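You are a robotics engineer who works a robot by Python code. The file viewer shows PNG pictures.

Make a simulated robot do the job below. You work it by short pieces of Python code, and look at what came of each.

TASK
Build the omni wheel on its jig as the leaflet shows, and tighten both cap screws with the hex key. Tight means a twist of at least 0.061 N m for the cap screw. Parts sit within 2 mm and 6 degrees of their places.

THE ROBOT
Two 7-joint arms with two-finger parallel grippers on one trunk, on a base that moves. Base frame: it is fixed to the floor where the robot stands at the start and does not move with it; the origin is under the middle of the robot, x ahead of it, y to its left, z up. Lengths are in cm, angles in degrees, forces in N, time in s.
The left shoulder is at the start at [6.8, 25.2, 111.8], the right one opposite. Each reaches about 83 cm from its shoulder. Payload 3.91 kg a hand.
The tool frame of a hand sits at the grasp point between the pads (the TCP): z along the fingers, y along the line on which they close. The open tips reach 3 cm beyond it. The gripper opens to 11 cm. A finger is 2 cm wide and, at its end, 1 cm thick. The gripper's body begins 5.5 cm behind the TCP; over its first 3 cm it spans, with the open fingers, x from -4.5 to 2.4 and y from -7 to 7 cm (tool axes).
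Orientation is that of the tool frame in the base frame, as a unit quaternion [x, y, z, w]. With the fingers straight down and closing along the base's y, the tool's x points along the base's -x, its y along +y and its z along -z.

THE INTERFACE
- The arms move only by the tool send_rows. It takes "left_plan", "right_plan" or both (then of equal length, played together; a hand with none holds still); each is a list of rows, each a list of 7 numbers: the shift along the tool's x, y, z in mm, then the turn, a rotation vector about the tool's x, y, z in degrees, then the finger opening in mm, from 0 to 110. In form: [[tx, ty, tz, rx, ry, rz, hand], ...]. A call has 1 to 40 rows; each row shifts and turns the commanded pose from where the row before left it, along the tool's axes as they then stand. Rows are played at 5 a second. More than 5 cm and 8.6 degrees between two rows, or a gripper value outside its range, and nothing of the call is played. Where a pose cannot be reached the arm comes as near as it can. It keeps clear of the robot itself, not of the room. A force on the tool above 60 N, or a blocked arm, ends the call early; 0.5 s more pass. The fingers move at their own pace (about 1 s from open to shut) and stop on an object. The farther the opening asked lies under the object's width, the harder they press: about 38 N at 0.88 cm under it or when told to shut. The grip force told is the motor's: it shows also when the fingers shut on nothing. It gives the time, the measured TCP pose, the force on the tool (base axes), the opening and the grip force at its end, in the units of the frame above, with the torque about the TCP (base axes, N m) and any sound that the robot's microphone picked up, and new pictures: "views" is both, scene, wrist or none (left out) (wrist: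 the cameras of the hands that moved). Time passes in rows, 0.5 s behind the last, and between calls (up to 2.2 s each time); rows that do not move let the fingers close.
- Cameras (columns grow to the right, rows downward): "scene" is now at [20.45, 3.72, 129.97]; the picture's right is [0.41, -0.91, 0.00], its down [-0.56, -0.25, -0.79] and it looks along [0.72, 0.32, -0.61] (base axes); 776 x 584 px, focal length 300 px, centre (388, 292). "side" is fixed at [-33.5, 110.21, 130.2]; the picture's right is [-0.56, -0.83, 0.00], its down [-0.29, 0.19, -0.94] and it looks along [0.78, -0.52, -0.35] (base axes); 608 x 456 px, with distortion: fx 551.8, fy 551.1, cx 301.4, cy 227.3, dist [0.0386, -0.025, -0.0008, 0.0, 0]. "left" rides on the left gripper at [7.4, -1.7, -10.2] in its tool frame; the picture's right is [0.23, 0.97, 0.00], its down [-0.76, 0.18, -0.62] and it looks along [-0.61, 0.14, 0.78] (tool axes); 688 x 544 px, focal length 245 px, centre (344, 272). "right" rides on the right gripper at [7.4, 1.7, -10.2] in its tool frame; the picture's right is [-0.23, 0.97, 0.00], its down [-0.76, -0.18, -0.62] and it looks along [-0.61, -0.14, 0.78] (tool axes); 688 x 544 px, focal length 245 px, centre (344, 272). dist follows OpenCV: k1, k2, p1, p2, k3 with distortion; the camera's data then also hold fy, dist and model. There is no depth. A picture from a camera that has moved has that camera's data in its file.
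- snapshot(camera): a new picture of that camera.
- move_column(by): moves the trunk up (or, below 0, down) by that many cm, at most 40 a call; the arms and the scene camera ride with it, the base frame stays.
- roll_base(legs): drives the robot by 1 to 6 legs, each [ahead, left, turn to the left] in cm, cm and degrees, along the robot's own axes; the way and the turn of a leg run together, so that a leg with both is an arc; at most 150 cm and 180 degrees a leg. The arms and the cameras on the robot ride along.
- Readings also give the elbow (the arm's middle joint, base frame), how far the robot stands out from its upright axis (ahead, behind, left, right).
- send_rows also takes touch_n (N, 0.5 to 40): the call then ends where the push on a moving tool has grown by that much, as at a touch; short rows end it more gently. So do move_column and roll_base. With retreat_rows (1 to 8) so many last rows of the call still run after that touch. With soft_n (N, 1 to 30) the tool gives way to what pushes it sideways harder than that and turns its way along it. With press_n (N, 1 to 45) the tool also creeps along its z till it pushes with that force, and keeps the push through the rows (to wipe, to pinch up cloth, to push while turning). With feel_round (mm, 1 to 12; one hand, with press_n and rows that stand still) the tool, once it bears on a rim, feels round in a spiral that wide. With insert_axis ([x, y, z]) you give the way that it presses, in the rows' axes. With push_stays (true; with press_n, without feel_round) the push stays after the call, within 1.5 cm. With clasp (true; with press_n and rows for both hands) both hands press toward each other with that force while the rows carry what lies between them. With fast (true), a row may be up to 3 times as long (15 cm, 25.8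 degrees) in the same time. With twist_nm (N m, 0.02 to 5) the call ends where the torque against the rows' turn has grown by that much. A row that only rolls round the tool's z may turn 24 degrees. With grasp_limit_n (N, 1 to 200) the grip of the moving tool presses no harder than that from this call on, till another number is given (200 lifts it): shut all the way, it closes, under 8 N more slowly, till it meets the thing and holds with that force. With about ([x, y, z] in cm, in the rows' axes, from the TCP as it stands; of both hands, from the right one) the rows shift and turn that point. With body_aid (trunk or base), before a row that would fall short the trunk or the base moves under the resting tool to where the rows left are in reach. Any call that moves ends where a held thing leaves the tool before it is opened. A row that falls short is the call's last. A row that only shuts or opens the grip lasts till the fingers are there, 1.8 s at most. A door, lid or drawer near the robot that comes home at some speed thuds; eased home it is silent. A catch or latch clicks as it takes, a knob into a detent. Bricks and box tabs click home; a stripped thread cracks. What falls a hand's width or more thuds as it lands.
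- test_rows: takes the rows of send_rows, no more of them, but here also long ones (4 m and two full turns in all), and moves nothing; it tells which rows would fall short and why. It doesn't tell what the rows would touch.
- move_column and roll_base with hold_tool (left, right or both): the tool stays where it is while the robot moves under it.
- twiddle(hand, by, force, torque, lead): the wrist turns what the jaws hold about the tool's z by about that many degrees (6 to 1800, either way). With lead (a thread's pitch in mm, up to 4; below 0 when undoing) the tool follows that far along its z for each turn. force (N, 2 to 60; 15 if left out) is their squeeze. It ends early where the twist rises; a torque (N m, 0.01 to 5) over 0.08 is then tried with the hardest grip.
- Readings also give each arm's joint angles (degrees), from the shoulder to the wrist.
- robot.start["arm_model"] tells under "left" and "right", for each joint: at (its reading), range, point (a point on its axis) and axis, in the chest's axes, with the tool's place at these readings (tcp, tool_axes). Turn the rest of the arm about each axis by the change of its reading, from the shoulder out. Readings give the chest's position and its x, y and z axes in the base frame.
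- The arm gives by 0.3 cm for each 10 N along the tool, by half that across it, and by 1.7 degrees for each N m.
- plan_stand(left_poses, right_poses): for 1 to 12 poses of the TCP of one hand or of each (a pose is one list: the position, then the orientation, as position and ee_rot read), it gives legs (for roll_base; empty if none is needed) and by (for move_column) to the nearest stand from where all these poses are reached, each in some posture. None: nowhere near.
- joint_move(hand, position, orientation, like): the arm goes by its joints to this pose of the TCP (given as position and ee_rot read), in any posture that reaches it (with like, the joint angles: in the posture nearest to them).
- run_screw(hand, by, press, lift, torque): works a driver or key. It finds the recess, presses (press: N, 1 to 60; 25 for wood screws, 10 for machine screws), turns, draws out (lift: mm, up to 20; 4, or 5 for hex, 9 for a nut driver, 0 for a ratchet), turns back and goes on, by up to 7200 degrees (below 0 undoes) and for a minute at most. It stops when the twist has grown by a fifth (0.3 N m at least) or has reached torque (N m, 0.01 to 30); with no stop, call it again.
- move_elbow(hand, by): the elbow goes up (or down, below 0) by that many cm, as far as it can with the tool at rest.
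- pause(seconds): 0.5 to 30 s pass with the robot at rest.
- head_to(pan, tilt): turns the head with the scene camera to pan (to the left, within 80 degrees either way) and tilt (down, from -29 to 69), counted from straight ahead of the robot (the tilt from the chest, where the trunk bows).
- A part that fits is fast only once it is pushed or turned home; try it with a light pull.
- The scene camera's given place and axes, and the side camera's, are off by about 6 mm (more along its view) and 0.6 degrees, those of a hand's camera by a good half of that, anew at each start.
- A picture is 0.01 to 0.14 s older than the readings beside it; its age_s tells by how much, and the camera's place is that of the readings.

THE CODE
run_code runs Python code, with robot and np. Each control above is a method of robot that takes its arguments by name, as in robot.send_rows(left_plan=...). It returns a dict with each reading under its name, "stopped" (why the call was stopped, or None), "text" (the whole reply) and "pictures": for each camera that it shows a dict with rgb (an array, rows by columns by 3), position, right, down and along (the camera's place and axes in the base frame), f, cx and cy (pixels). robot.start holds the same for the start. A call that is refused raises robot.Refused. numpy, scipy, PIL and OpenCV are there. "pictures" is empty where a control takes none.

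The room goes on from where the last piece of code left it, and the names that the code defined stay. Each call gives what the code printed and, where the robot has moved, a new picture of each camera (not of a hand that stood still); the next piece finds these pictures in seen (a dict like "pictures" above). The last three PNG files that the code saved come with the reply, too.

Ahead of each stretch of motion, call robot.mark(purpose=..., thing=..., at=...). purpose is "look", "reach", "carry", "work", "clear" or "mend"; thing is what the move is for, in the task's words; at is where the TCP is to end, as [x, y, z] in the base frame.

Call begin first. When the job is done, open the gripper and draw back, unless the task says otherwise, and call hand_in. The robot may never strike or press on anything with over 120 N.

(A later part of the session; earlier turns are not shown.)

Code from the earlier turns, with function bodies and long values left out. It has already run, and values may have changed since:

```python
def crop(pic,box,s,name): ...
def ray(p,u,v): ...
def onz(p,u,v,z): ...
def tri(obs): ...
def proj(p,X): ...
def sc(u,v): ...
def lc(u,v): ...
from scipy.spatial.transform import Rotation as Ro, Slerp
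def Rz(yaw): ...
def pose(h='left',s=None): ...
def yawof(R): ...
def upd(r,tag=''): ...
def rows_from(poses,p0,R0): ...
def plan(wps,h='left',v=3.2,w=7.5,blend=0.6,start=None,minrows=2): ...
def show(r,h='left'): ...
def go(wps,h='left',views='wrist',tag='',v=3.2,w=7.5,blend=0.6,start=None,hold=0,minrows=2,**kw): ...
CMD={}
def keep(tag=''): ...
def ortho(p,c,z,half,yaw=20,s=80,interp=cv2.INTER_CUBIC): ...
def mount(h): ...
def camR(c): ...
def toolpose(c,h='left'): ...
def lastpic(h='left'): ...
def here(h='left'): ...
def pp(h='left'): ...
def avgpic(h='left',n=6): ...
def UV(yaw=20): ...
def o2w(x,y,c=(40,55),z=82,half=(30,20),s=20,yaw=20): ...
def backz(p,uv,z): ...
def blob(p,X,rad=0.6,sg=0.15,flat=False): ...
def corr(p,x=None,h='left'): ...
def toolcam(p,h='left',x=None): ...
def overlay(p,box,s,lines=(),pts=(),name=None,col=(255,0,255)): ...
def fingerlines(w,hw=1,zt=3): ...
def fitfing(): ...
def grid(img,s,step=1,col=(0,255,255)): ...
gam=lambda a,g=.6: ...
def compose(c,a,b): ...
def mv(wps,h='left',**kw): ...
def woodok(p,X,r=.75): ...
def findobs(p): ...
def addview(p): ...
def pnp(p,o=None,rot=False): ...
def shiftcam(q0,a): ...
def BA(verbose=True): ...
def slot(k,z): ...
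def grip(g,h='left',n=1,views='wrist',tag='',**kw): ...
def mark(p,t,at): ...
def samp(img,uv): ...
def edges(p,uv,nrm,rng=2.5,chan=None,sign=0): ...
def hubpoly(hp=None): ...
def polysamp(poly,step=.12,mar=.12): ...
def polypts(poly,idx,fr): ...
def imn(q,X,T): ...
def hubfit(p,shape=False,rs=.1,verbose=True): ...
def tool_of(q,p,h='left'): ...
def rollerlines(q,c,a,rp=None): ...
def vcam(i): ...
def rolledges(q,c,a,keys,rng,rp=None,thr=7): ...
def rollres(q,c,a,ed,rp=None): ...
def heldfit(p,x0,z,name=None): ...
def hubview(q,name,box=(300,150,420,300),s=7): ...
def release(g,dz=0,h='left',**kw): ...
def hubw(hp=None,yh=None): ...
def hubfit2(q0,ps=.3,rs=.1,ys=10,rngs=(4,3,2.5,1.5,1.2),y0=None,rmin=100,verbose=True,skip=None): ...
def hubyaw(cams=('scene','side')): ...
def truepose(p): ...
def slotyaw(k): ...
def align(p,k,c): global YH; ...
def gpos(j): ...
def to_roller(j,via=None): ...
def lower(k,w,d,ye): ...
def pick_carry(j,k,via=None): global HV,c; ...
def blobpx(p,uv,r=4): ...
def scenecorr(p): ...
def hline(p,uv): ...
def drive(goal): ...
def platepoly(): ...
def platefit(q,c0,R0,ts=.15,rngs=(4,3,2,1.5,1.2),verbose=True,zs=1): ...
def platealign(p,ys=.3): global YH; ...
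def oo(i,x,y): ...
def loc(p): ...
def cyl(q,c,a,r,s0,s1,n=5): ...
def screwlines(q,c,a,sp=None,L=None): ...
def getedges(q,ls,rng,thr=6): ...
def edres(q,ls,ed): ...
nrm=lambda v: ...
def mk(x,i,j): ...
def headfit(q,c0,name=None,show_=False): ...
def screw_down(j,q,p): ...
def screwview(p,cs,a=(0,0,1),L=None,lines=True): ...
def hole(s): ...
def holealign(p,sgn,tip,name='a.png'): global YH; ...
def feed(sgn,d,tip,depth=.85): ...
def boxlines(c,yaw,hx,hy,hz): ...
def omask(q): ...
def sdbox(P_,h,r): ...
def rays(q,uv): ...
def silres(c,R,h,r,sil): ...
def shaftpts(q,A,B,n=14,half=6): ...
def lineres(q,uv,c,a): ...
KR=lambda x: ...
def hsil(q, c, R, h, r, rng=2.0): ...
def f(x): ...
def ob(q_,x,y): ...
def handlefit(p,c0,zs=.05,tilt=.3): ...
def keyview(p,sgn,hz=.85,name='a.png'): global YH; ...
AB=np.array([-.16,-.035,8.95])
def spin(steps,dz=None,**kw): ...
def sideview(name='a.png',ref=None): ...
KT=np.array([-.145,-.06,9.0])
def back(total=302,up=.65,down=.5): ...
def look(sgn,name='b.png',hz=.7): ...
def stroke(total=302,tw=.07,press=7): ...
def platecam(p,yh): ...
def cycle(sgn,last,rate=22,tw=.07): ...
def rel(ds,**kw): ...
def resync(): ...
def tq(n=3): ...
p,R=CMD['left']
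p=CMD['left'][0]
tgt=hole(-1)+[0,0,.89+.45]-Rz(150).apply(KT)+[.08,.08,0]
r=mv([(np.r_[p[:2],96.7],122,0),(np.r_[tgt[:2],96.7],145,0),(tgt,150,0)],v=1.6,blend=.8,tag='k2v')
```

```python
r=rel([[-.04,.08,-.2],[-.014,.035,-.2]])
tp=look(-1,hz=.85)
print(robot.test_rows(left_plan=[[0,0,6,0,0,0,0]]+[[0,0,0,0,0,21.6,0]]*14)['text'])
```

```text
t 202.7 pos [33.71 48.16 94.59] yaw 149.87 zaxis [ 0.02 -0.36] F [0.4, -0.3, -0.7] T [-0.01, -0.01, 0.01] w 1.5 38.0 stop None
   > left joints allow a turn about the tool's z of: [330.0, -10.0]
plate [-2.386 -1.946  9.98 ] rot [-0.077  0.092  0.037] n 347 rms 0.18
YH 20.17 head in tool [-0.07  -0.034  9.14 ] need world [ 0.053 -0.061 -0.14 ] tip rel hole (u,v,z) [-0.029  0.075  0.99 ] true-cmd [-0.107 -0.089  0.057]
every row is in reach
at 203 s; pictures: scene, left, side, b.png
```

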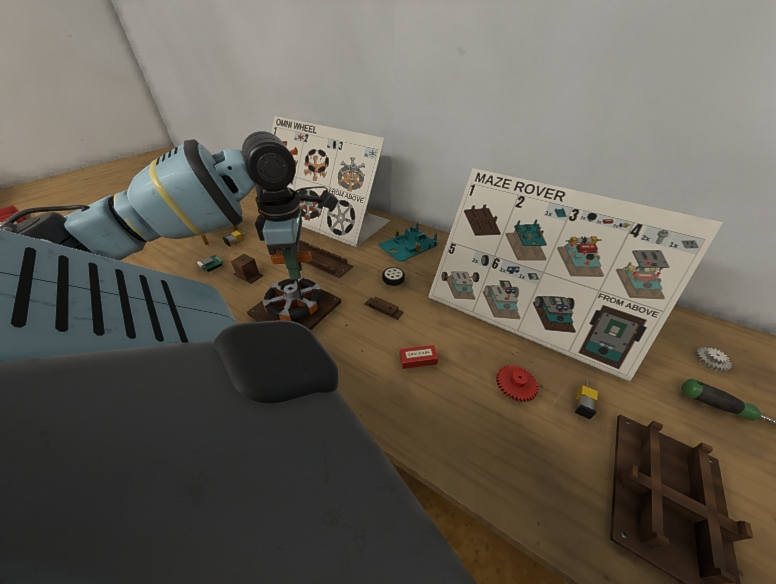

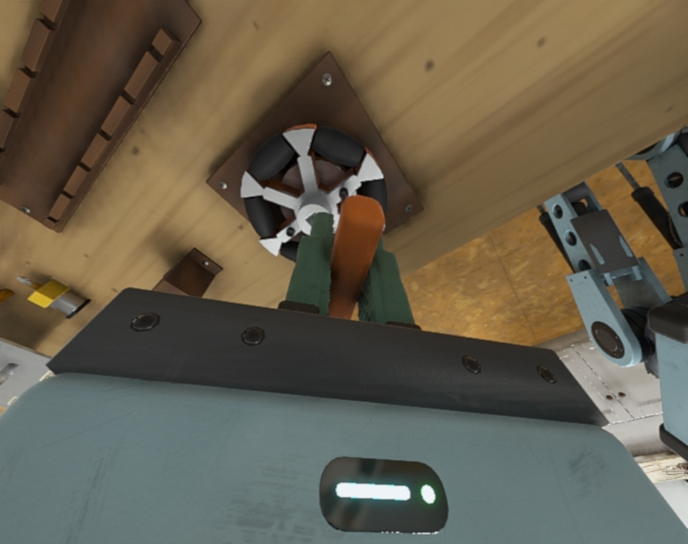

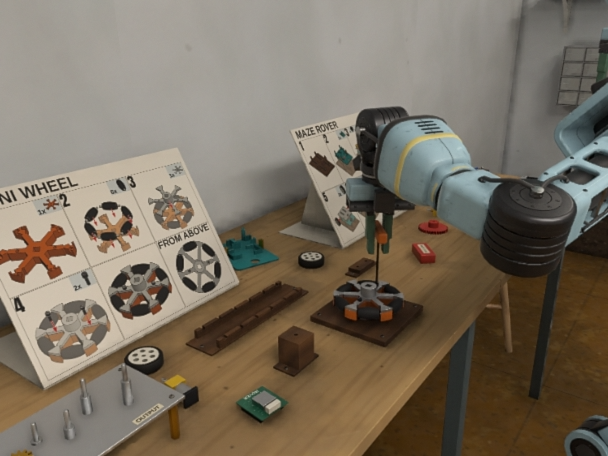

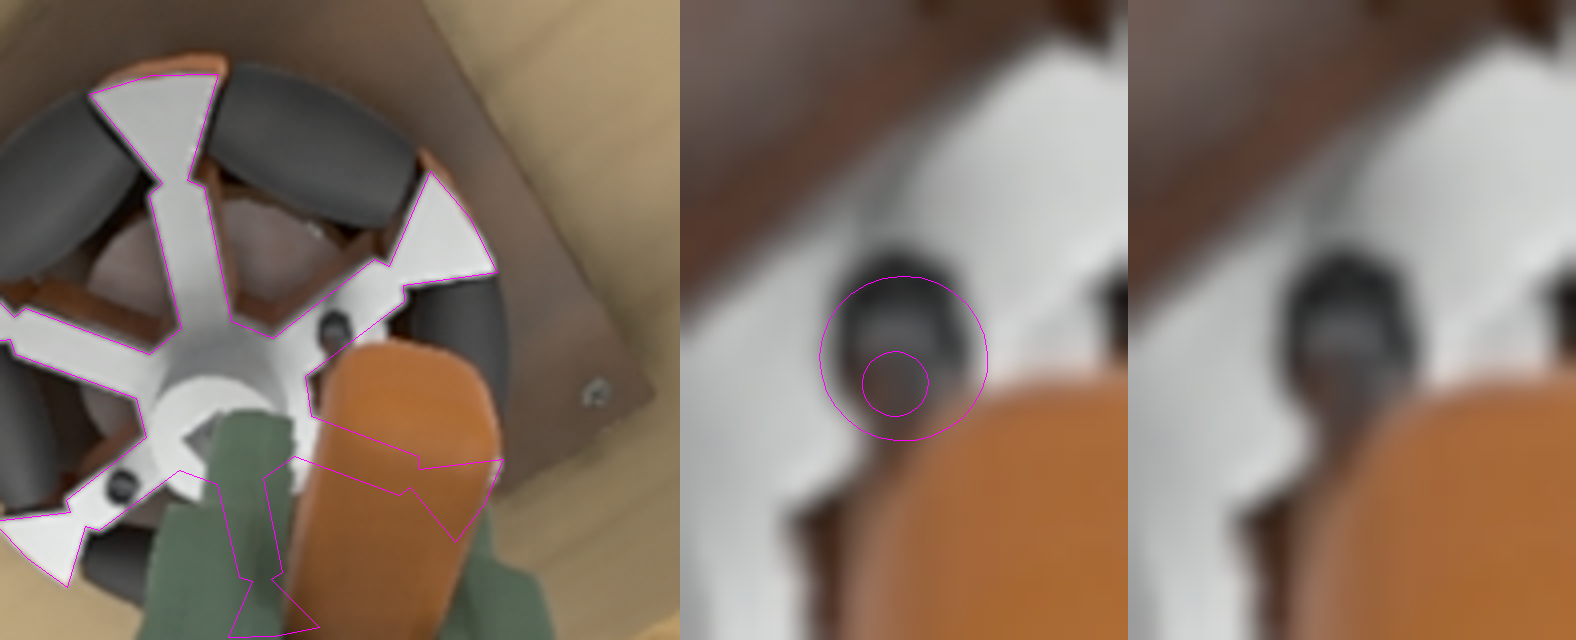

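```python
r=rel([[.04,-.045,-.03],[0,0,-.07],[0,0,-.08],[0,0,-.08],[0,0,-.08],[0,0,-.07]],touch_n=3)
tp=look(-1,hz=.85)
```

```text
t 204.1 pos [33.82 48.16 94.14] yaw 149.87 zaxis [ 0.16 -0.28] F [0.1, -0.4, 0.7] T [0.01, -0.04, 0.02] w 1.5 38.3 stop None
   > left joints allow a turn about the tool's z of: [330.0, -10.0]
plate [-2.451 -1.935  9.727] rot [-0.148  0.106 -0.154] n 351 rms 0.19
YH 20.33 head in tool [-0.133 -0.025  8.89 ] need world [-0.008 -0.035  0.11 ] tip rel hole (u,v,z) [0.02  0.031 0.74 ] true-cmd [-0.084 -0.051  0.22 ]
at 204 s; pictures: scene, side, b.png
```

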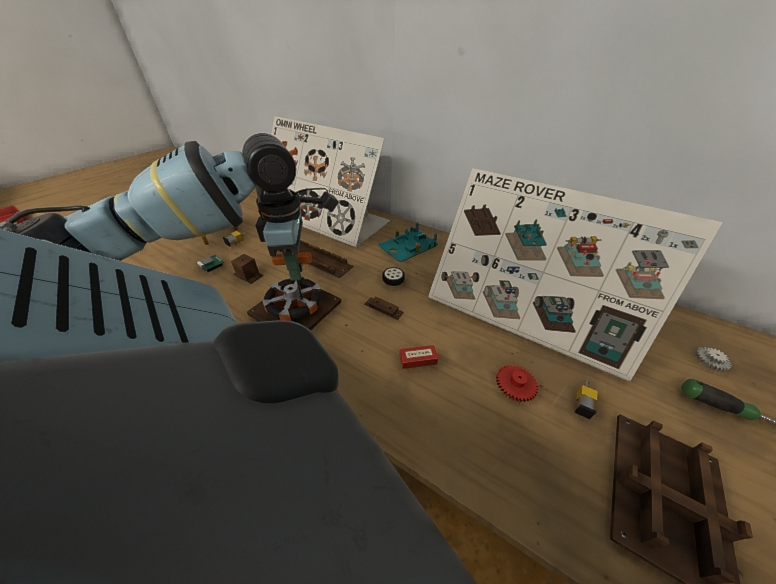

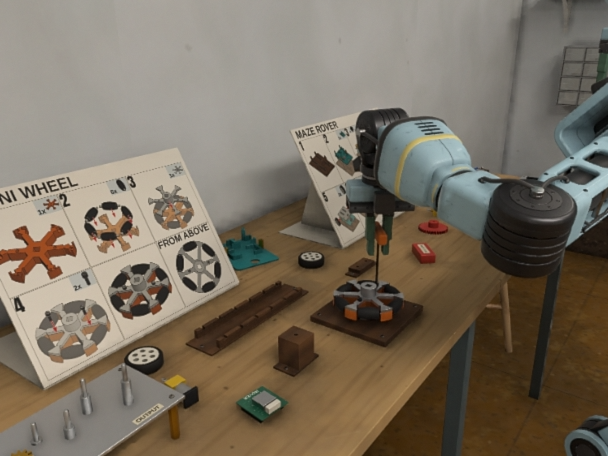

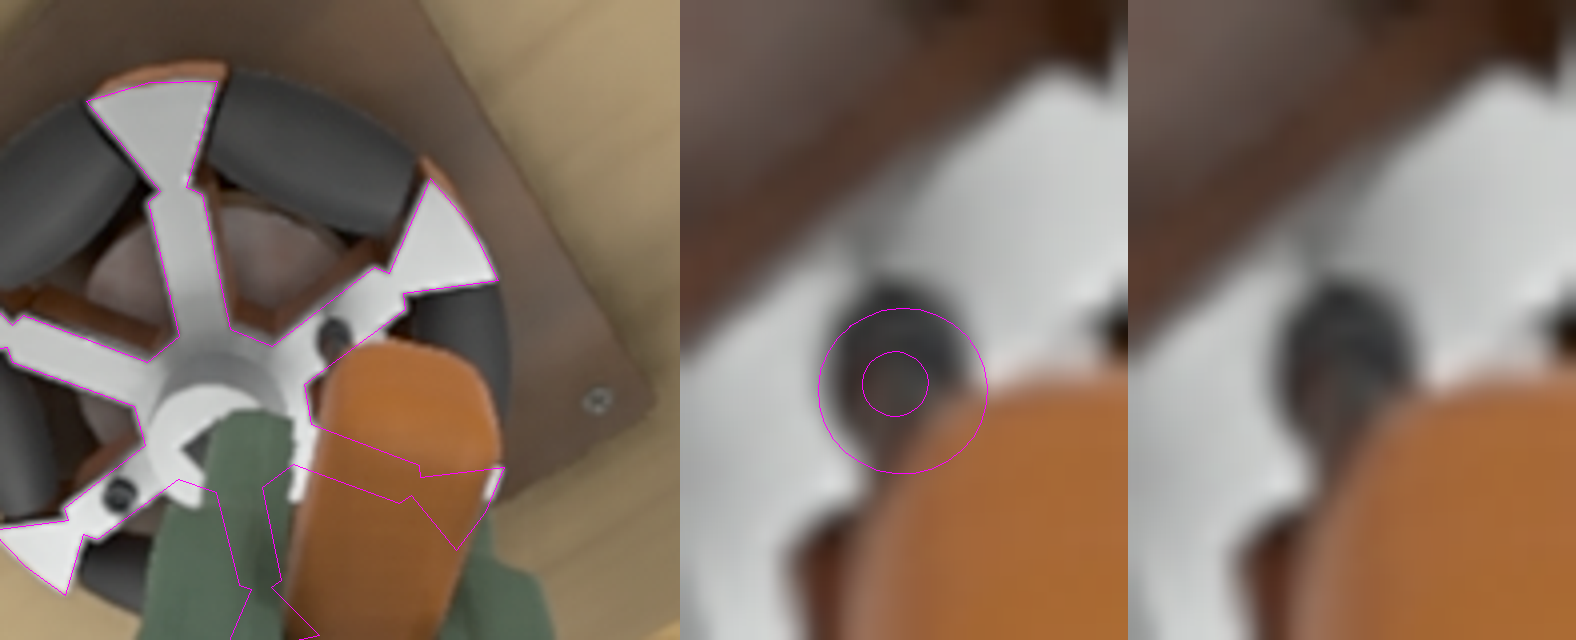

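```python
mark('work','cap screw 2 (run it down with the hex key)',CMD['left'][0])
r=spin([0,8,12,14,16,18]+[22]*10+[12],press_n=7,twist_nm=.07)
tp=look(-1)
```

```text
t 208.6 pos [33.7  48.25 93.91] yaw -149.98 zaxis [0.47 0.01] F [0.9, -0.4, 7.0] T [-0.07, -0.03, 0.01] w 1.5 37.9 stop None
   > left joints allow a turn about the tool's z of: [30.0, -310.0]
  joints [-15.1, 73.2, 55.9, 115.1, 83.4, -104.7, -139.0]
plate [ 0.367 -2.997  9.496] rot [ 0.038 -0.041  0.083] n 431 rms 0.20
YH 20.24 head in tool [-0.136 -0.038  8.803] need world [ 0.017 -0.015  0.198] tip rel hole (u,v,z) [-0.011  0.019  0.502] true-cmd [-0.115 -0.155 -0.028]
at 209 s; pictures: scene, left, side, b.png
```

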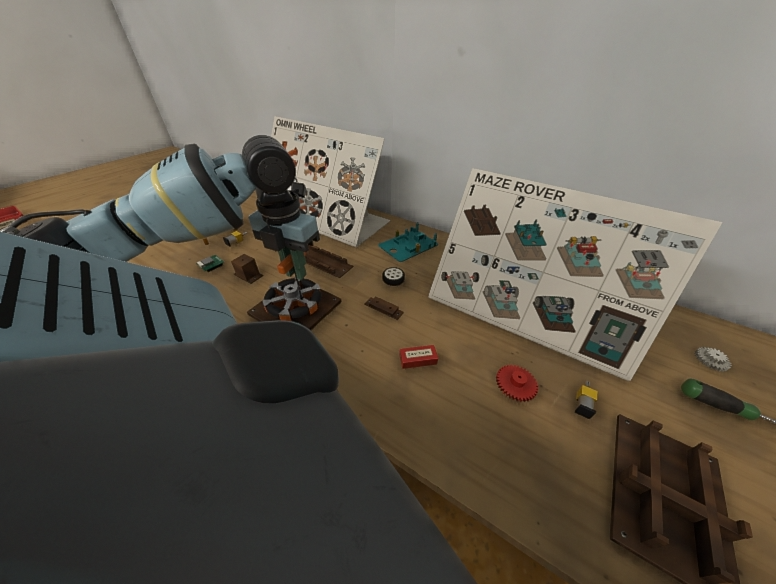

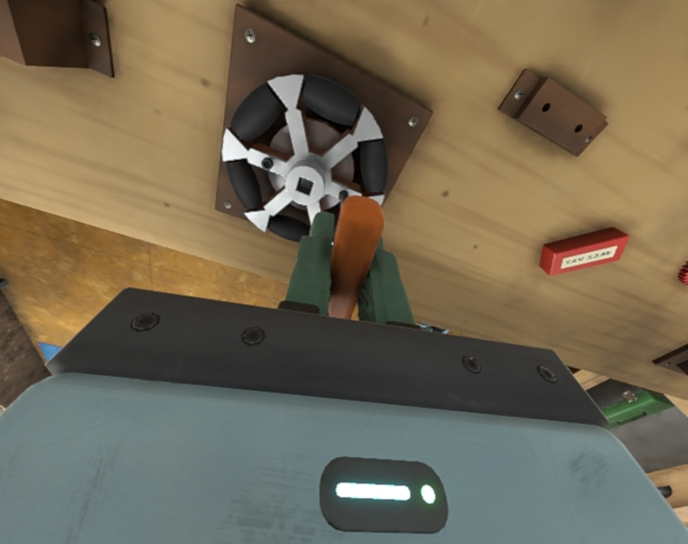

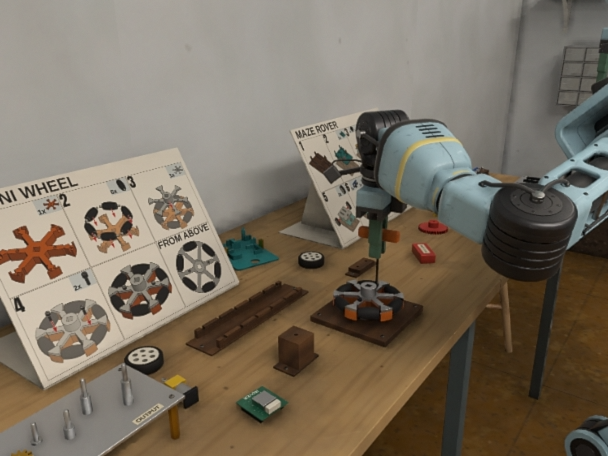

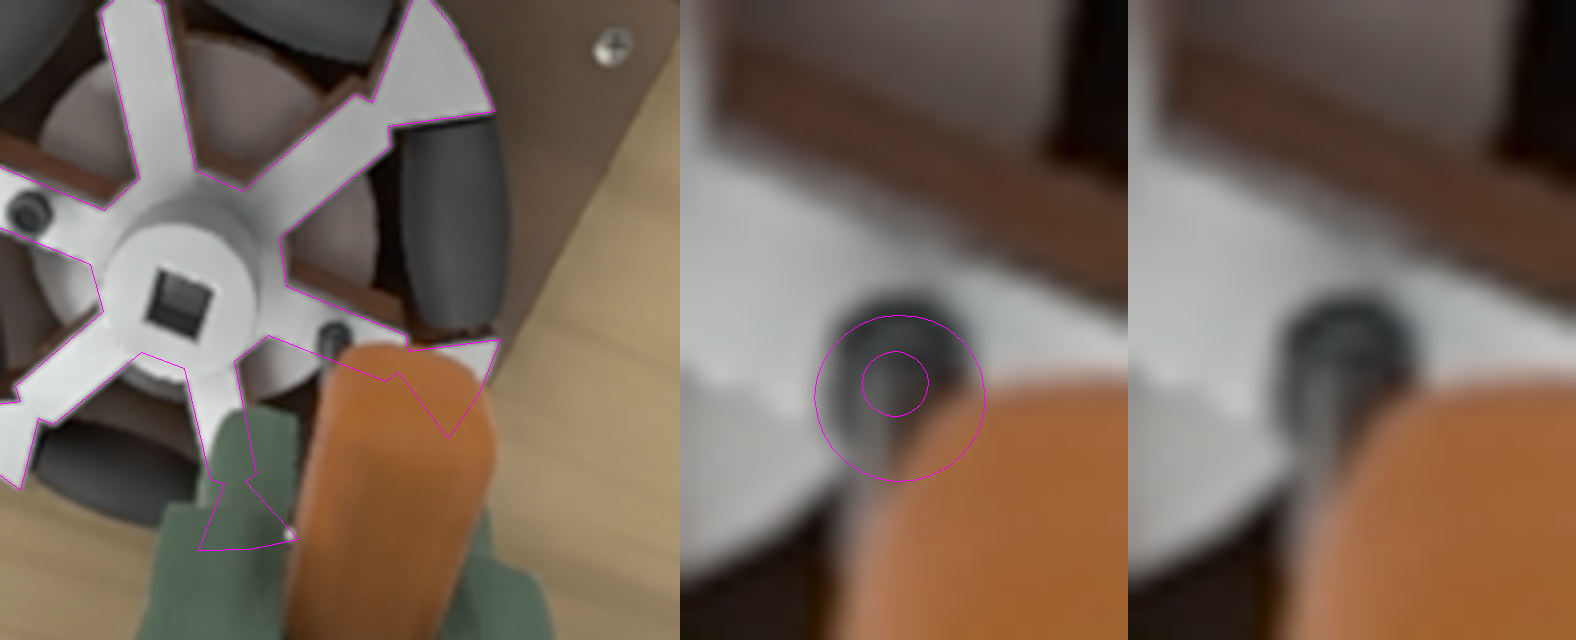

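```python
r,tp=cycle(-1,tp[2])
```

```text
t 212.5 pos [33.83 48.15 94.2 ] yaw 151.76 zaxis [ 0.53 -0.25] F [0.3, -0.7, 0.0] T [-0.08, -0.07, 0.04] w 1.5 38.2 stop None
   > left joints allow a turn about the tool's z of: [330.0, -10.0]
  joints [-10.0, 71.9, 52.6, 115.4, 82.4, -106.7, 162.8]
plate [-2.375 -2.036  9.613] rot [-0.078 -0.022  0.398] n 357 rms 0.18
YH 19.85 head in tool [-0.136 -0.033  8.93 ] need world [-0.006 -0.028  0.07 ] tip rel hole (u,v,z) [0.015 0.024 0.63 ] true-cmd [-0.164 -0.101 -0.217]
t 216.9 pos [33.89 48.2  93.98] yaw -150.20 zaxis [ 0.5 -0.1] F [-0.8, -0.4, 6.1] T [-0.01, -0.01, 0.05] w 1.5 38.1 stop None
   > left joints allow a turn about the tool's z of: [30.0, -310.0]
  joints [-12.0, 72.5, 53.5, 115.0, 82.6, -105.7, -139.4]
plate [ 0.372 -2.995  9.43 ] rot [-0.003 -0.002 -0.105] n 421 rms 0.19
YH 19.95 head in tool [-0.139 -0.036  8.741] need world [ 0.016 -0.017  0.259] tip rel hole (u,v,z) [-0.009  0.021  0.441] true-cmd [-0.133 -0.139 -0.408]
=== advance 0.061
at 217 s; pictures: scene, side, a.png, b.png
```

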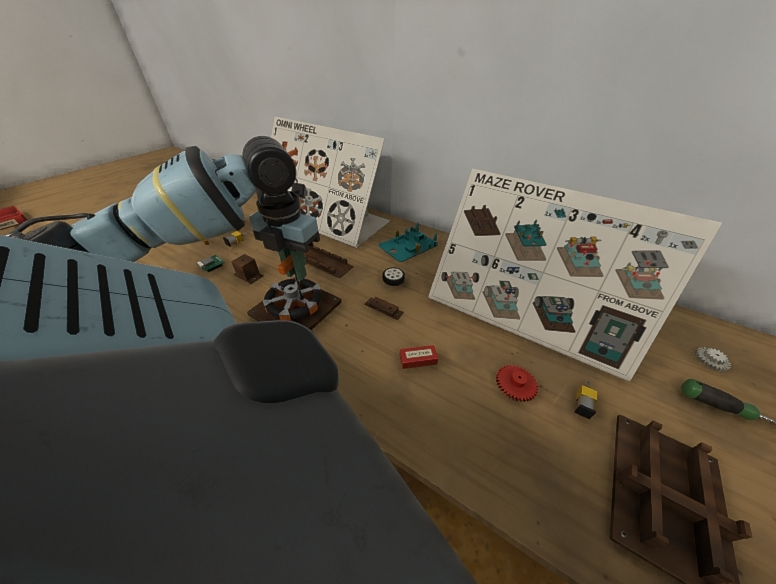

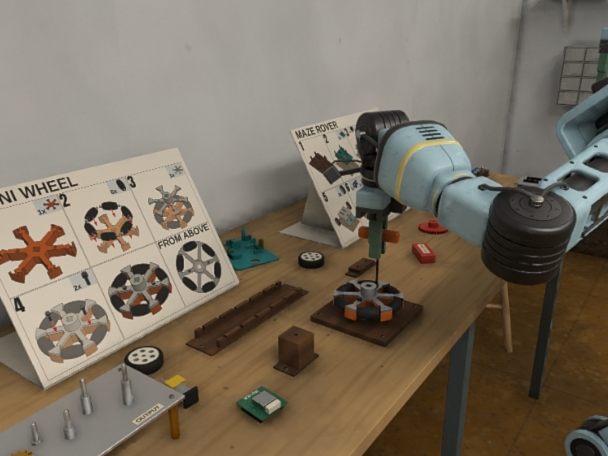

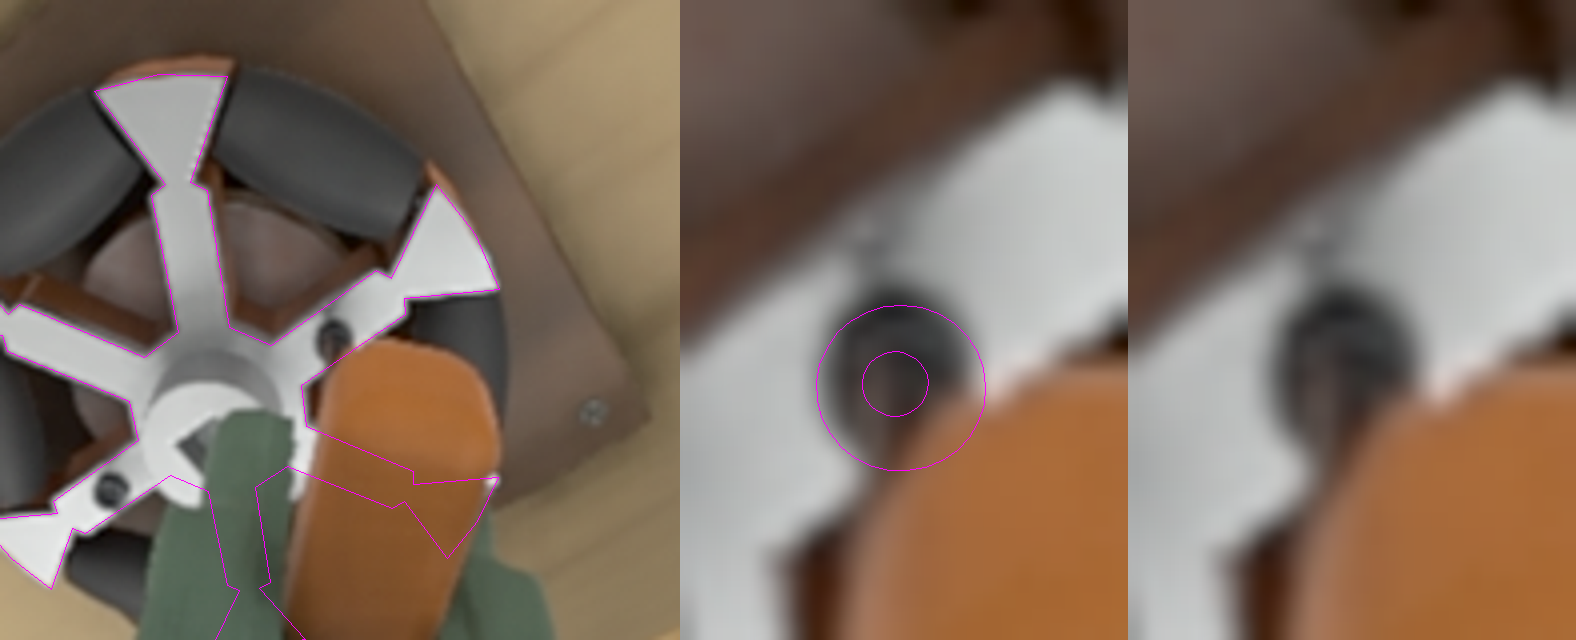

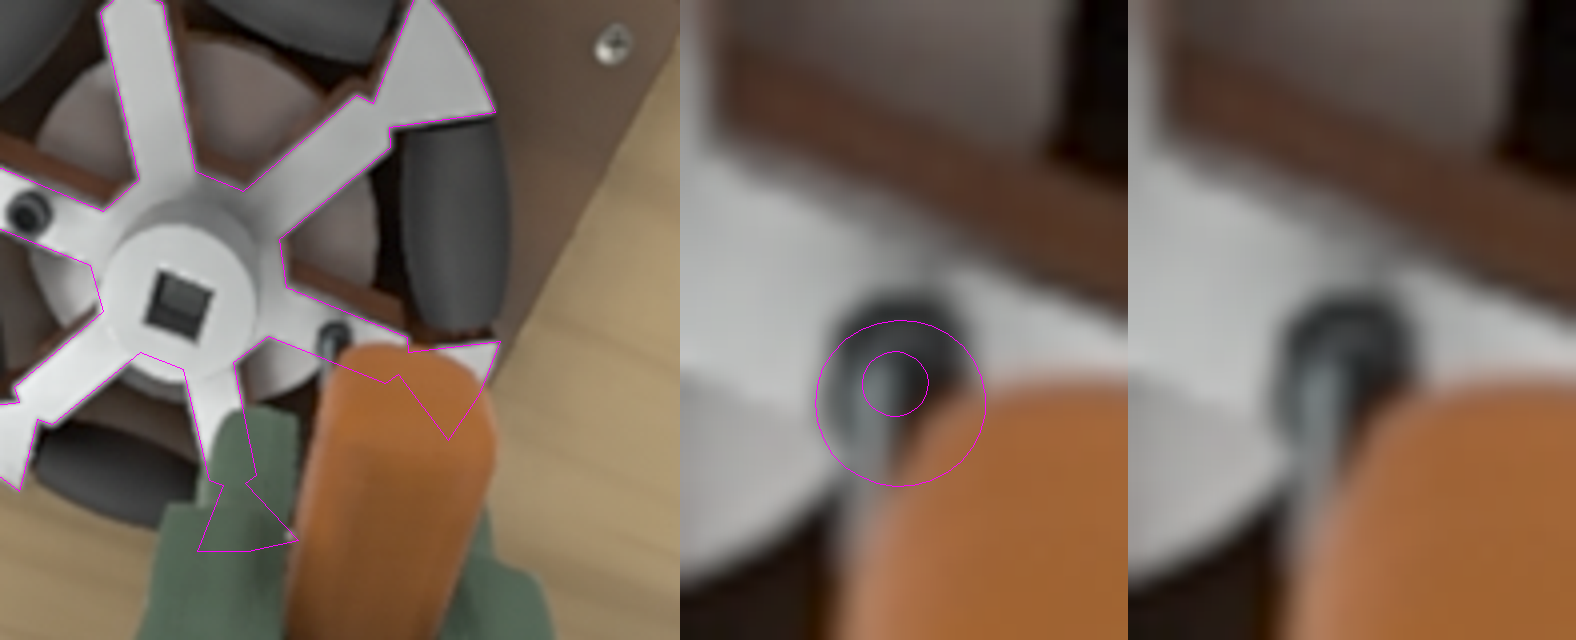

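```python
for k in range(2):
    last=tp[2];r,tp=cycle(-1,last)
    if r is None or r['stopped'] or last-tp[2]<.04: break
```

```text
t 220.7 pos [33.87 48.11 94.19] yaw 151.98 zaxis [ 0.5  -0.36] F [0.6, -1.3, 1.2] T [-0.13, -0.07, 0.0] w 1.5 38.3 stop None
   > left joints allow a turn about the tool's z of: [330.0, -10.0]
  joints [-12.3, 72.6, 54.2, 115.2, 83.2, -105.8, 163.0]
plate [-2.356 -2.027  9.622] rot [-0.099  0.005  0.098] n 350 rms 0.18
YH 19.85 head in tool [-0.119 -0.02   8.944] need world [ 0.003 -0.047  0.056] tip rel hole (u,v,z) [0.013 0.046 0.644] true-cmd [-0.156 -0.053 -0.522]
t 225.0 pos [33.84 48.24 93.83] yaw -150.09 zaxis [0.47 0.01] F [-0.2, -0.2, 7.7] T [-0.01, 0.06, 0.0] w 1.5 38.0 stop None
   > left joints allow a turn about the tool's z of: [30.0, -310.0]
  joints [-13.1, 72.6, 54.3, 115.1, 82.8, -105.2, -139.3]
plate [ 0.382 -2.997  9.364] rot [-0.006  0.059  0.143] n 422 rms 0.20
YH 19.71 head in tool [-0.138 -0.04   8.674] need world [ 0.013 -0.014  0.326] tip rel hole (u,v,z) [-0.008  0.018  0.374] true-cmd [-0.162 -0.162 -0.796]
=== advance 0.068
t 229.0 pos [33.85 48.07 93.93] yaw 151.76 zaxis [ 0.64 -0.28] F [1.5, -1.4, -0.2] T [-0.05, -0.04, -0.01] w 1.5 37.5 stop None
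   > left joints allow a turn about the tool's z of: [330.0, -10.0]
  joints [-7.7, 71.2, 51.1, 115.5, 81.7, -107.7, 162.5]
plate [-2.375 -2.036  9.495] rot [-0.051  0.021 -0.042] n 355 rms 0.18
YH 19.75 head in tool [-0.134 -0.035  8.814] need world [-0.005 -0.027  0.186] tip rel hole (u,v,z) [0.013 0.024 0.514] true-cmd [-0.196 -0.101 -0.972]
t 233.4 pos [33.64 48.24 93.82] yaw -150.20 zaxis [ 0.36 -0.02] F [-0.5, -0.4, 6.2] T [0.01, 0.07, 0.03] w 1.5 38.4 stop None
   > left joints allow a turn about the tool's z of: [30.0, -310.0]
  joints [-11.3, 72.3, 52.9, 115.1, 82.3, -105.9, -139.4]
plate [ 0.38  -2.993  9.309] rot [-0.011 -0.017  0.102] n 421 rms 0.19
YH 19.65 head in tool [-0.141 -0.038  8.609] need world [ 0.012 -0.018  0.391] tip rel hole (u,v,z) [-0.005  0.021  0.309] true-cmd [-0.14  -0.179 -1.18 ]
=== advance 0.065
at 233 s; pictures: scene, side, a.png, b.png
```

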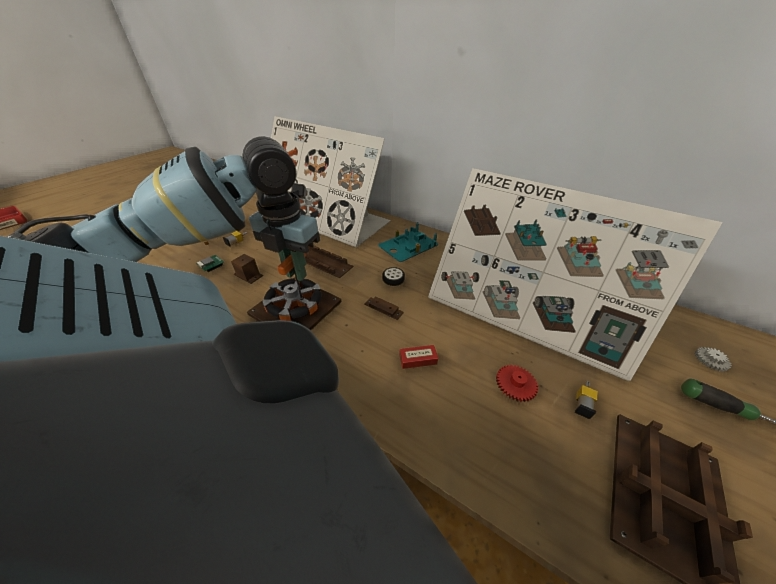

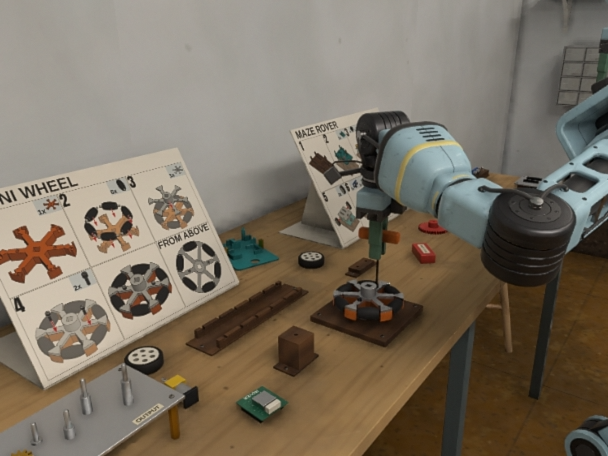

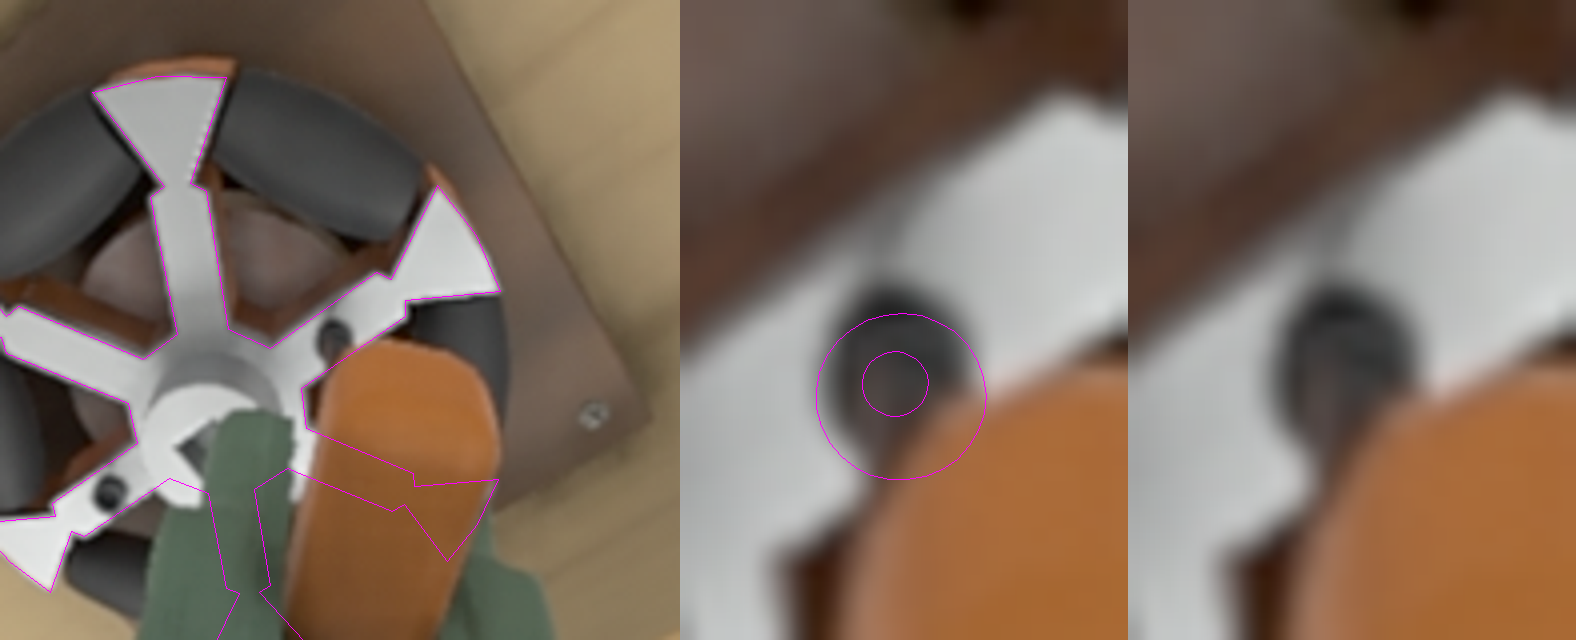

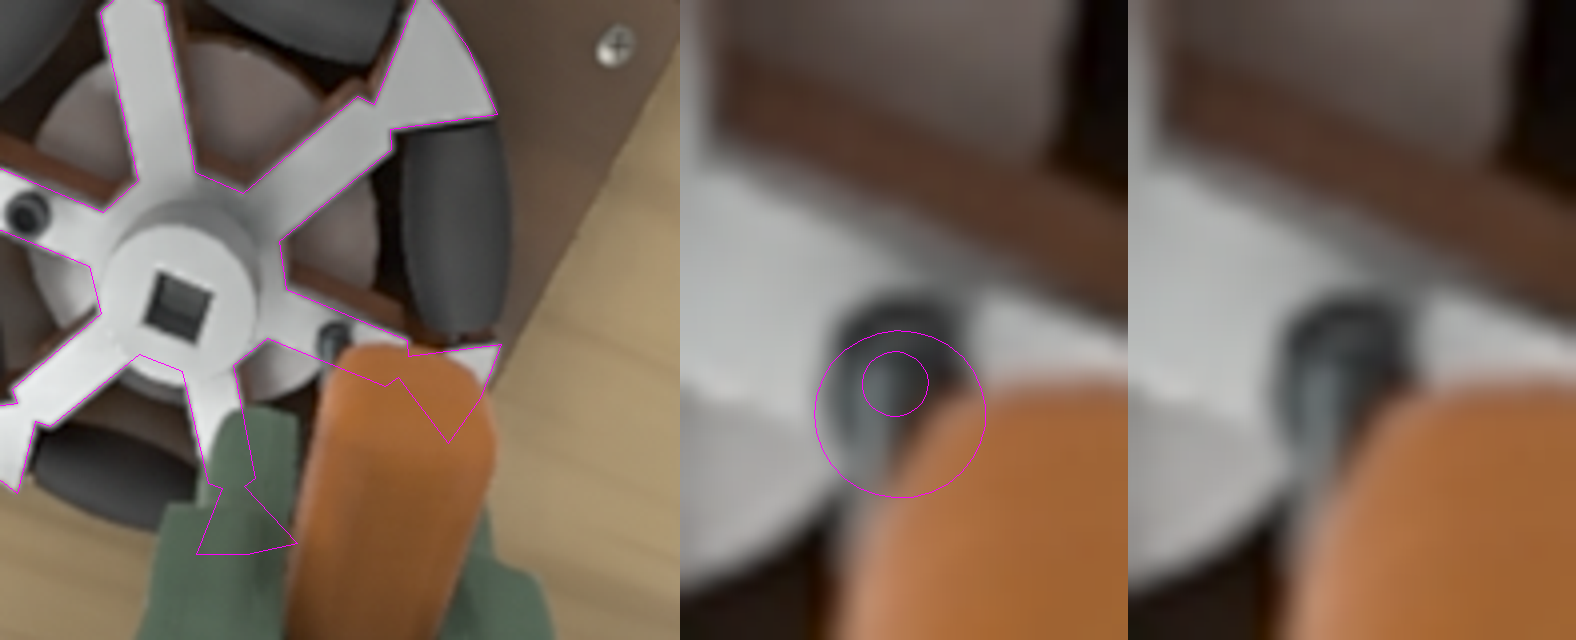

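```python
def back2(total=302,up=1.0,down=.68,trim=(0,0,0)):
    n=int(np.ceil((total-20)/23.8));st=[0,0]+[-10]+[-(total-20)/n]*n+[-10]+[0,0]
    dz=[-up*.55,-up*.45]+[0]*(n+2)+[down*.55,down*.45]
    rows=[[0,0,float(z)*10,0,0,float(a),0] for a,z in zip(st,dz)]
    p,R=CMD['left'];t=R.inv().apply(trim)*10;rows[1][0]=float(t[0]);rows[1][1]=float(t[1])
    r=upd(robot.send_rows(left_plan=rows,about=[float(x) for x in AB],views='wrist'),'spin');show(r)
    R1=R*Ro.from_euler('z',sum(st),degrees=True)
    CMD['left']=(p+trim+R.apply(AB)-R1.apply(AB)+R.apply([0,0,sum(dz)]),R1);return r
last=tp[2]
back2(trim=np.array([.02,-.03,0]));tp=look(-1,'a.png')
if np.hypot(*tp[:2])<.1:
    r=stroke();tp=look(-1);print('advance',last-tp[2])
```

```text
t 237.4 pos [33.88 48.03 94.02] yaw 151.62 zaxis [0.61 0.08] F [0.8, -0.1, 2.8] T [0.01, -0.07, -0.04] w 1.5 38.0 stop None
   > left joints allow a turn about the tool's z of: [330.0, -10.0]
plate [-2.373 -2.038  9.425] rot [-0.027  0.02  -0.17 ] n 351 rms 0.19
YH 19.82 head in tool [-0.136 -0.037  8.73 ] need world [-0.006 -0.025  0.269] tip rel hole (u,v,z) [0.014 0.022 0.431] true-cmd [-0.193 -0.113 -1.377]
t 241.8 pos [33.69 48.26 93.78] yaw -150.21 zaxis [ 0.64 -0.18] F [-0.4, 0.3, 6.7] T [0.01, 0.01, 0.01] w 1.5 38.4 stop None
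   > left joints allow a turn about the tool's z of: [30.0, -310.0]
  joints [-12.5, 72.2, 53.8, 115.1, 82.5, -105.2, -139.4]
plate [ 0.384 -2.995  9.219] rot [-0.015 -0.009 -0.047] n 416 rms 0.18
YH 19.87 head in tool [-0.14  -0.037  8.537] need world [ 0.01  -0.016  0.463] tip rel hole (u,v,z) [-0.004  0.019  0.237] true-cmd [-0.186 -0.099 -1.571]
advance 0.07194124763200244
at 242 s; pictures: scene, side, a.png, b.png
```

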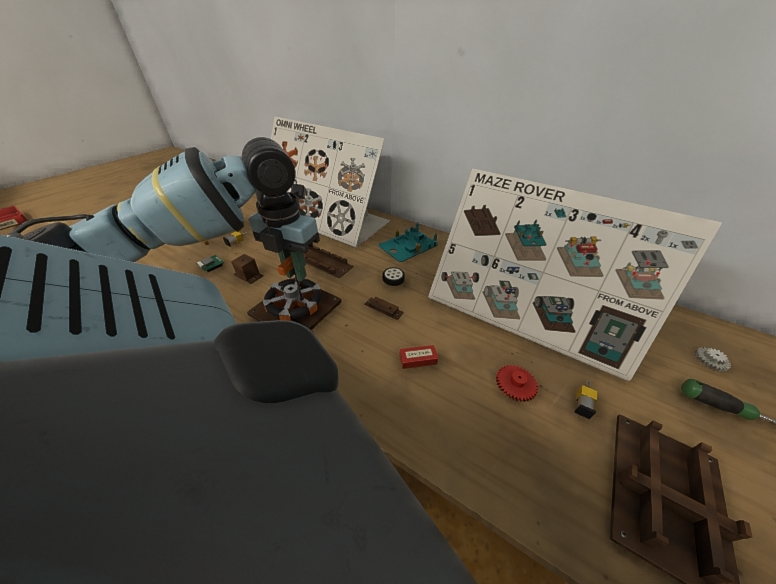

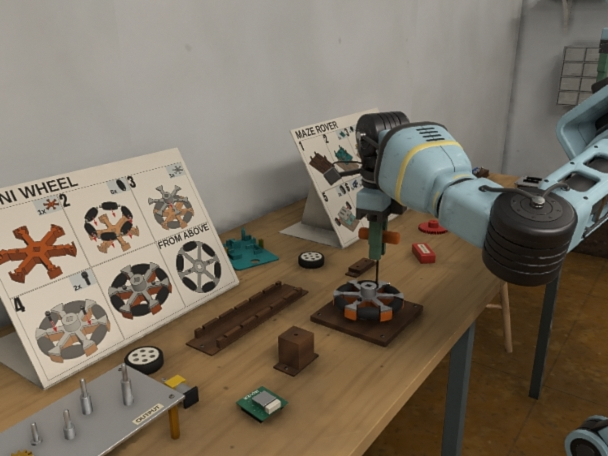

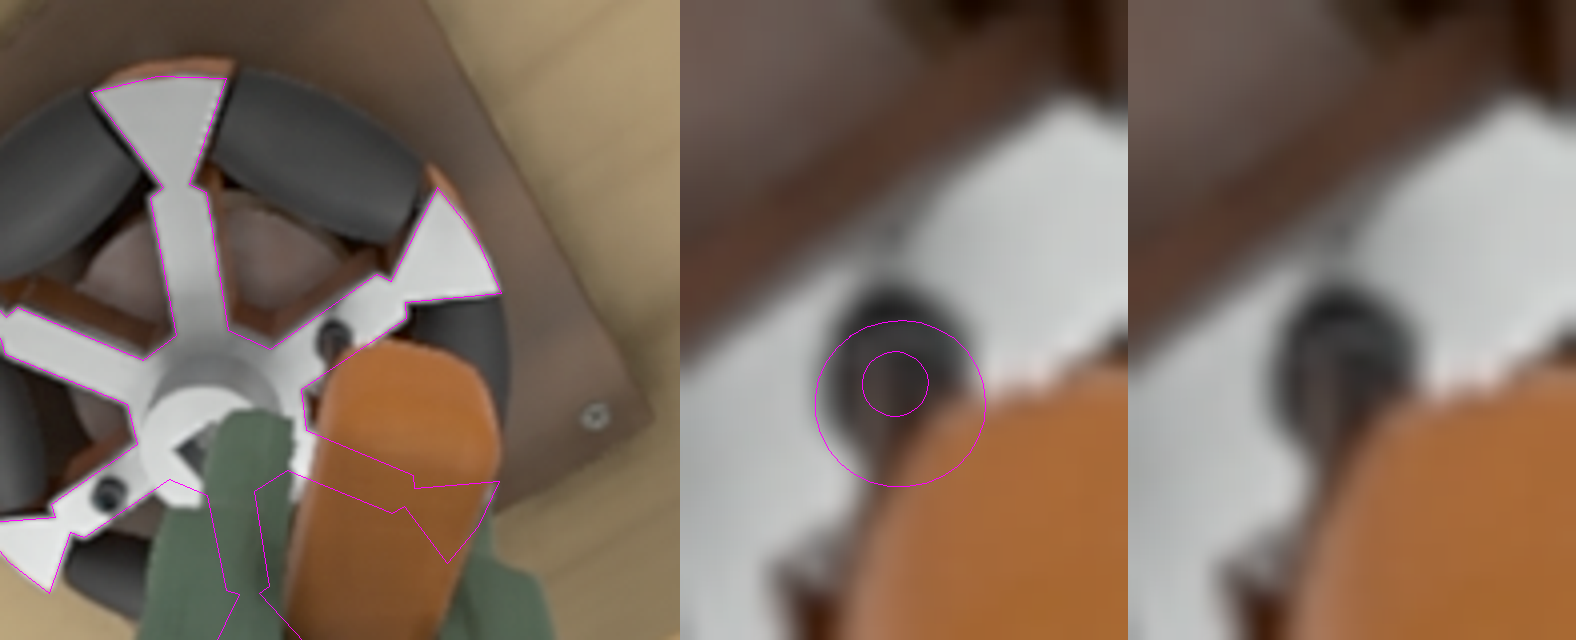

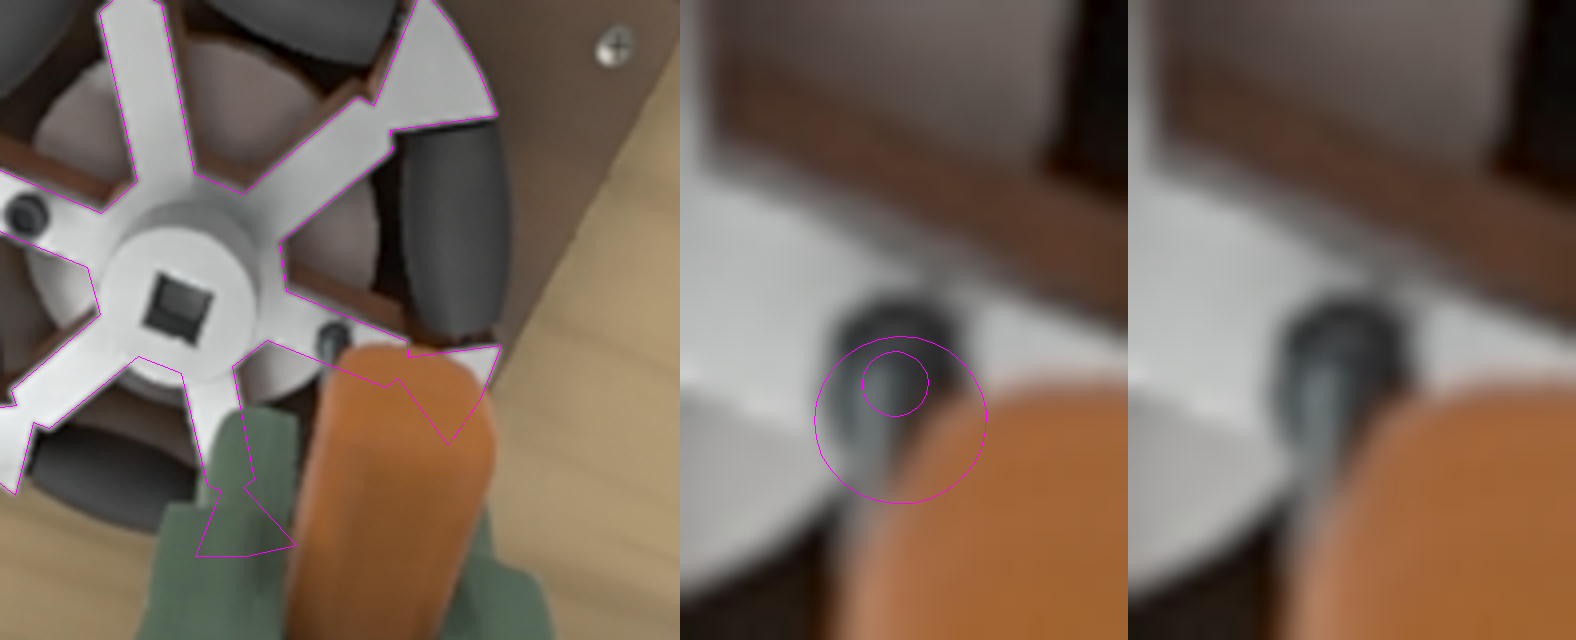

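```python
last=tp[2]
back2();tp=look(-1,'a.png')
if np.hypot(*tp[:2])<.1:
    r=spin([0]+[12]*10+[182/26]*26,press_n=7,twist_nm=.06);tp=look(-1);print('advance',last-tp[2])
```

```text
t 245.6 pos [33.8  48.09 93.85] yaw 151.51 zaxis [ 0.42 -0.22] F [1.0, -0.5, 2.3] T [-0.06, -0.09, 0.0] w 1.5 37.7 stop None
   > left joints allow a turn about the tool's z of: [330.0, -10.0]
plate [-2.398 -2.021  9.392] rot [-0.079  0.022 -0.166] n 348 rms 0.20
YH 20.03 head in tool [-0.143 -0.035  8.714] need world [-0.013 -0.021  0.286] tip rel hole (u,v,z) [0.02  0.016 0.414] true-cmd [-0.167 -0.052 -1.711]
t 253.4 pos [33.82 48.26 93.6 ] yaw -150.21 zaxis [ 0.75 -0.16] F [-0.7, -1.2, 6.6] T [0.01, 0.05, 0.03] w 1.5 37.9 stop None
   > left joints allow a turn about the tool's z of: [30.0, -310.0]
  joints [-12.7, 72.3, 53.7, 115.1, 82.5, -105.0, -139.5]
plate [ 0.362 -3.004  9.16 ] rot [-0.066 -0.027  0.087] n 418 rms 0.19
YH 19.94 head in tool [-0.139 -0.043  8.476] need world [ 0.008 -0.01   0.524] tip rel hole (u,v,z) [-0.004  0.013  0.176] true-cmd [-0.175 -0.101 -1.949]
advance 0.06088612793794965
at 253 s; pictures: scene, side, a.png, b.png
```

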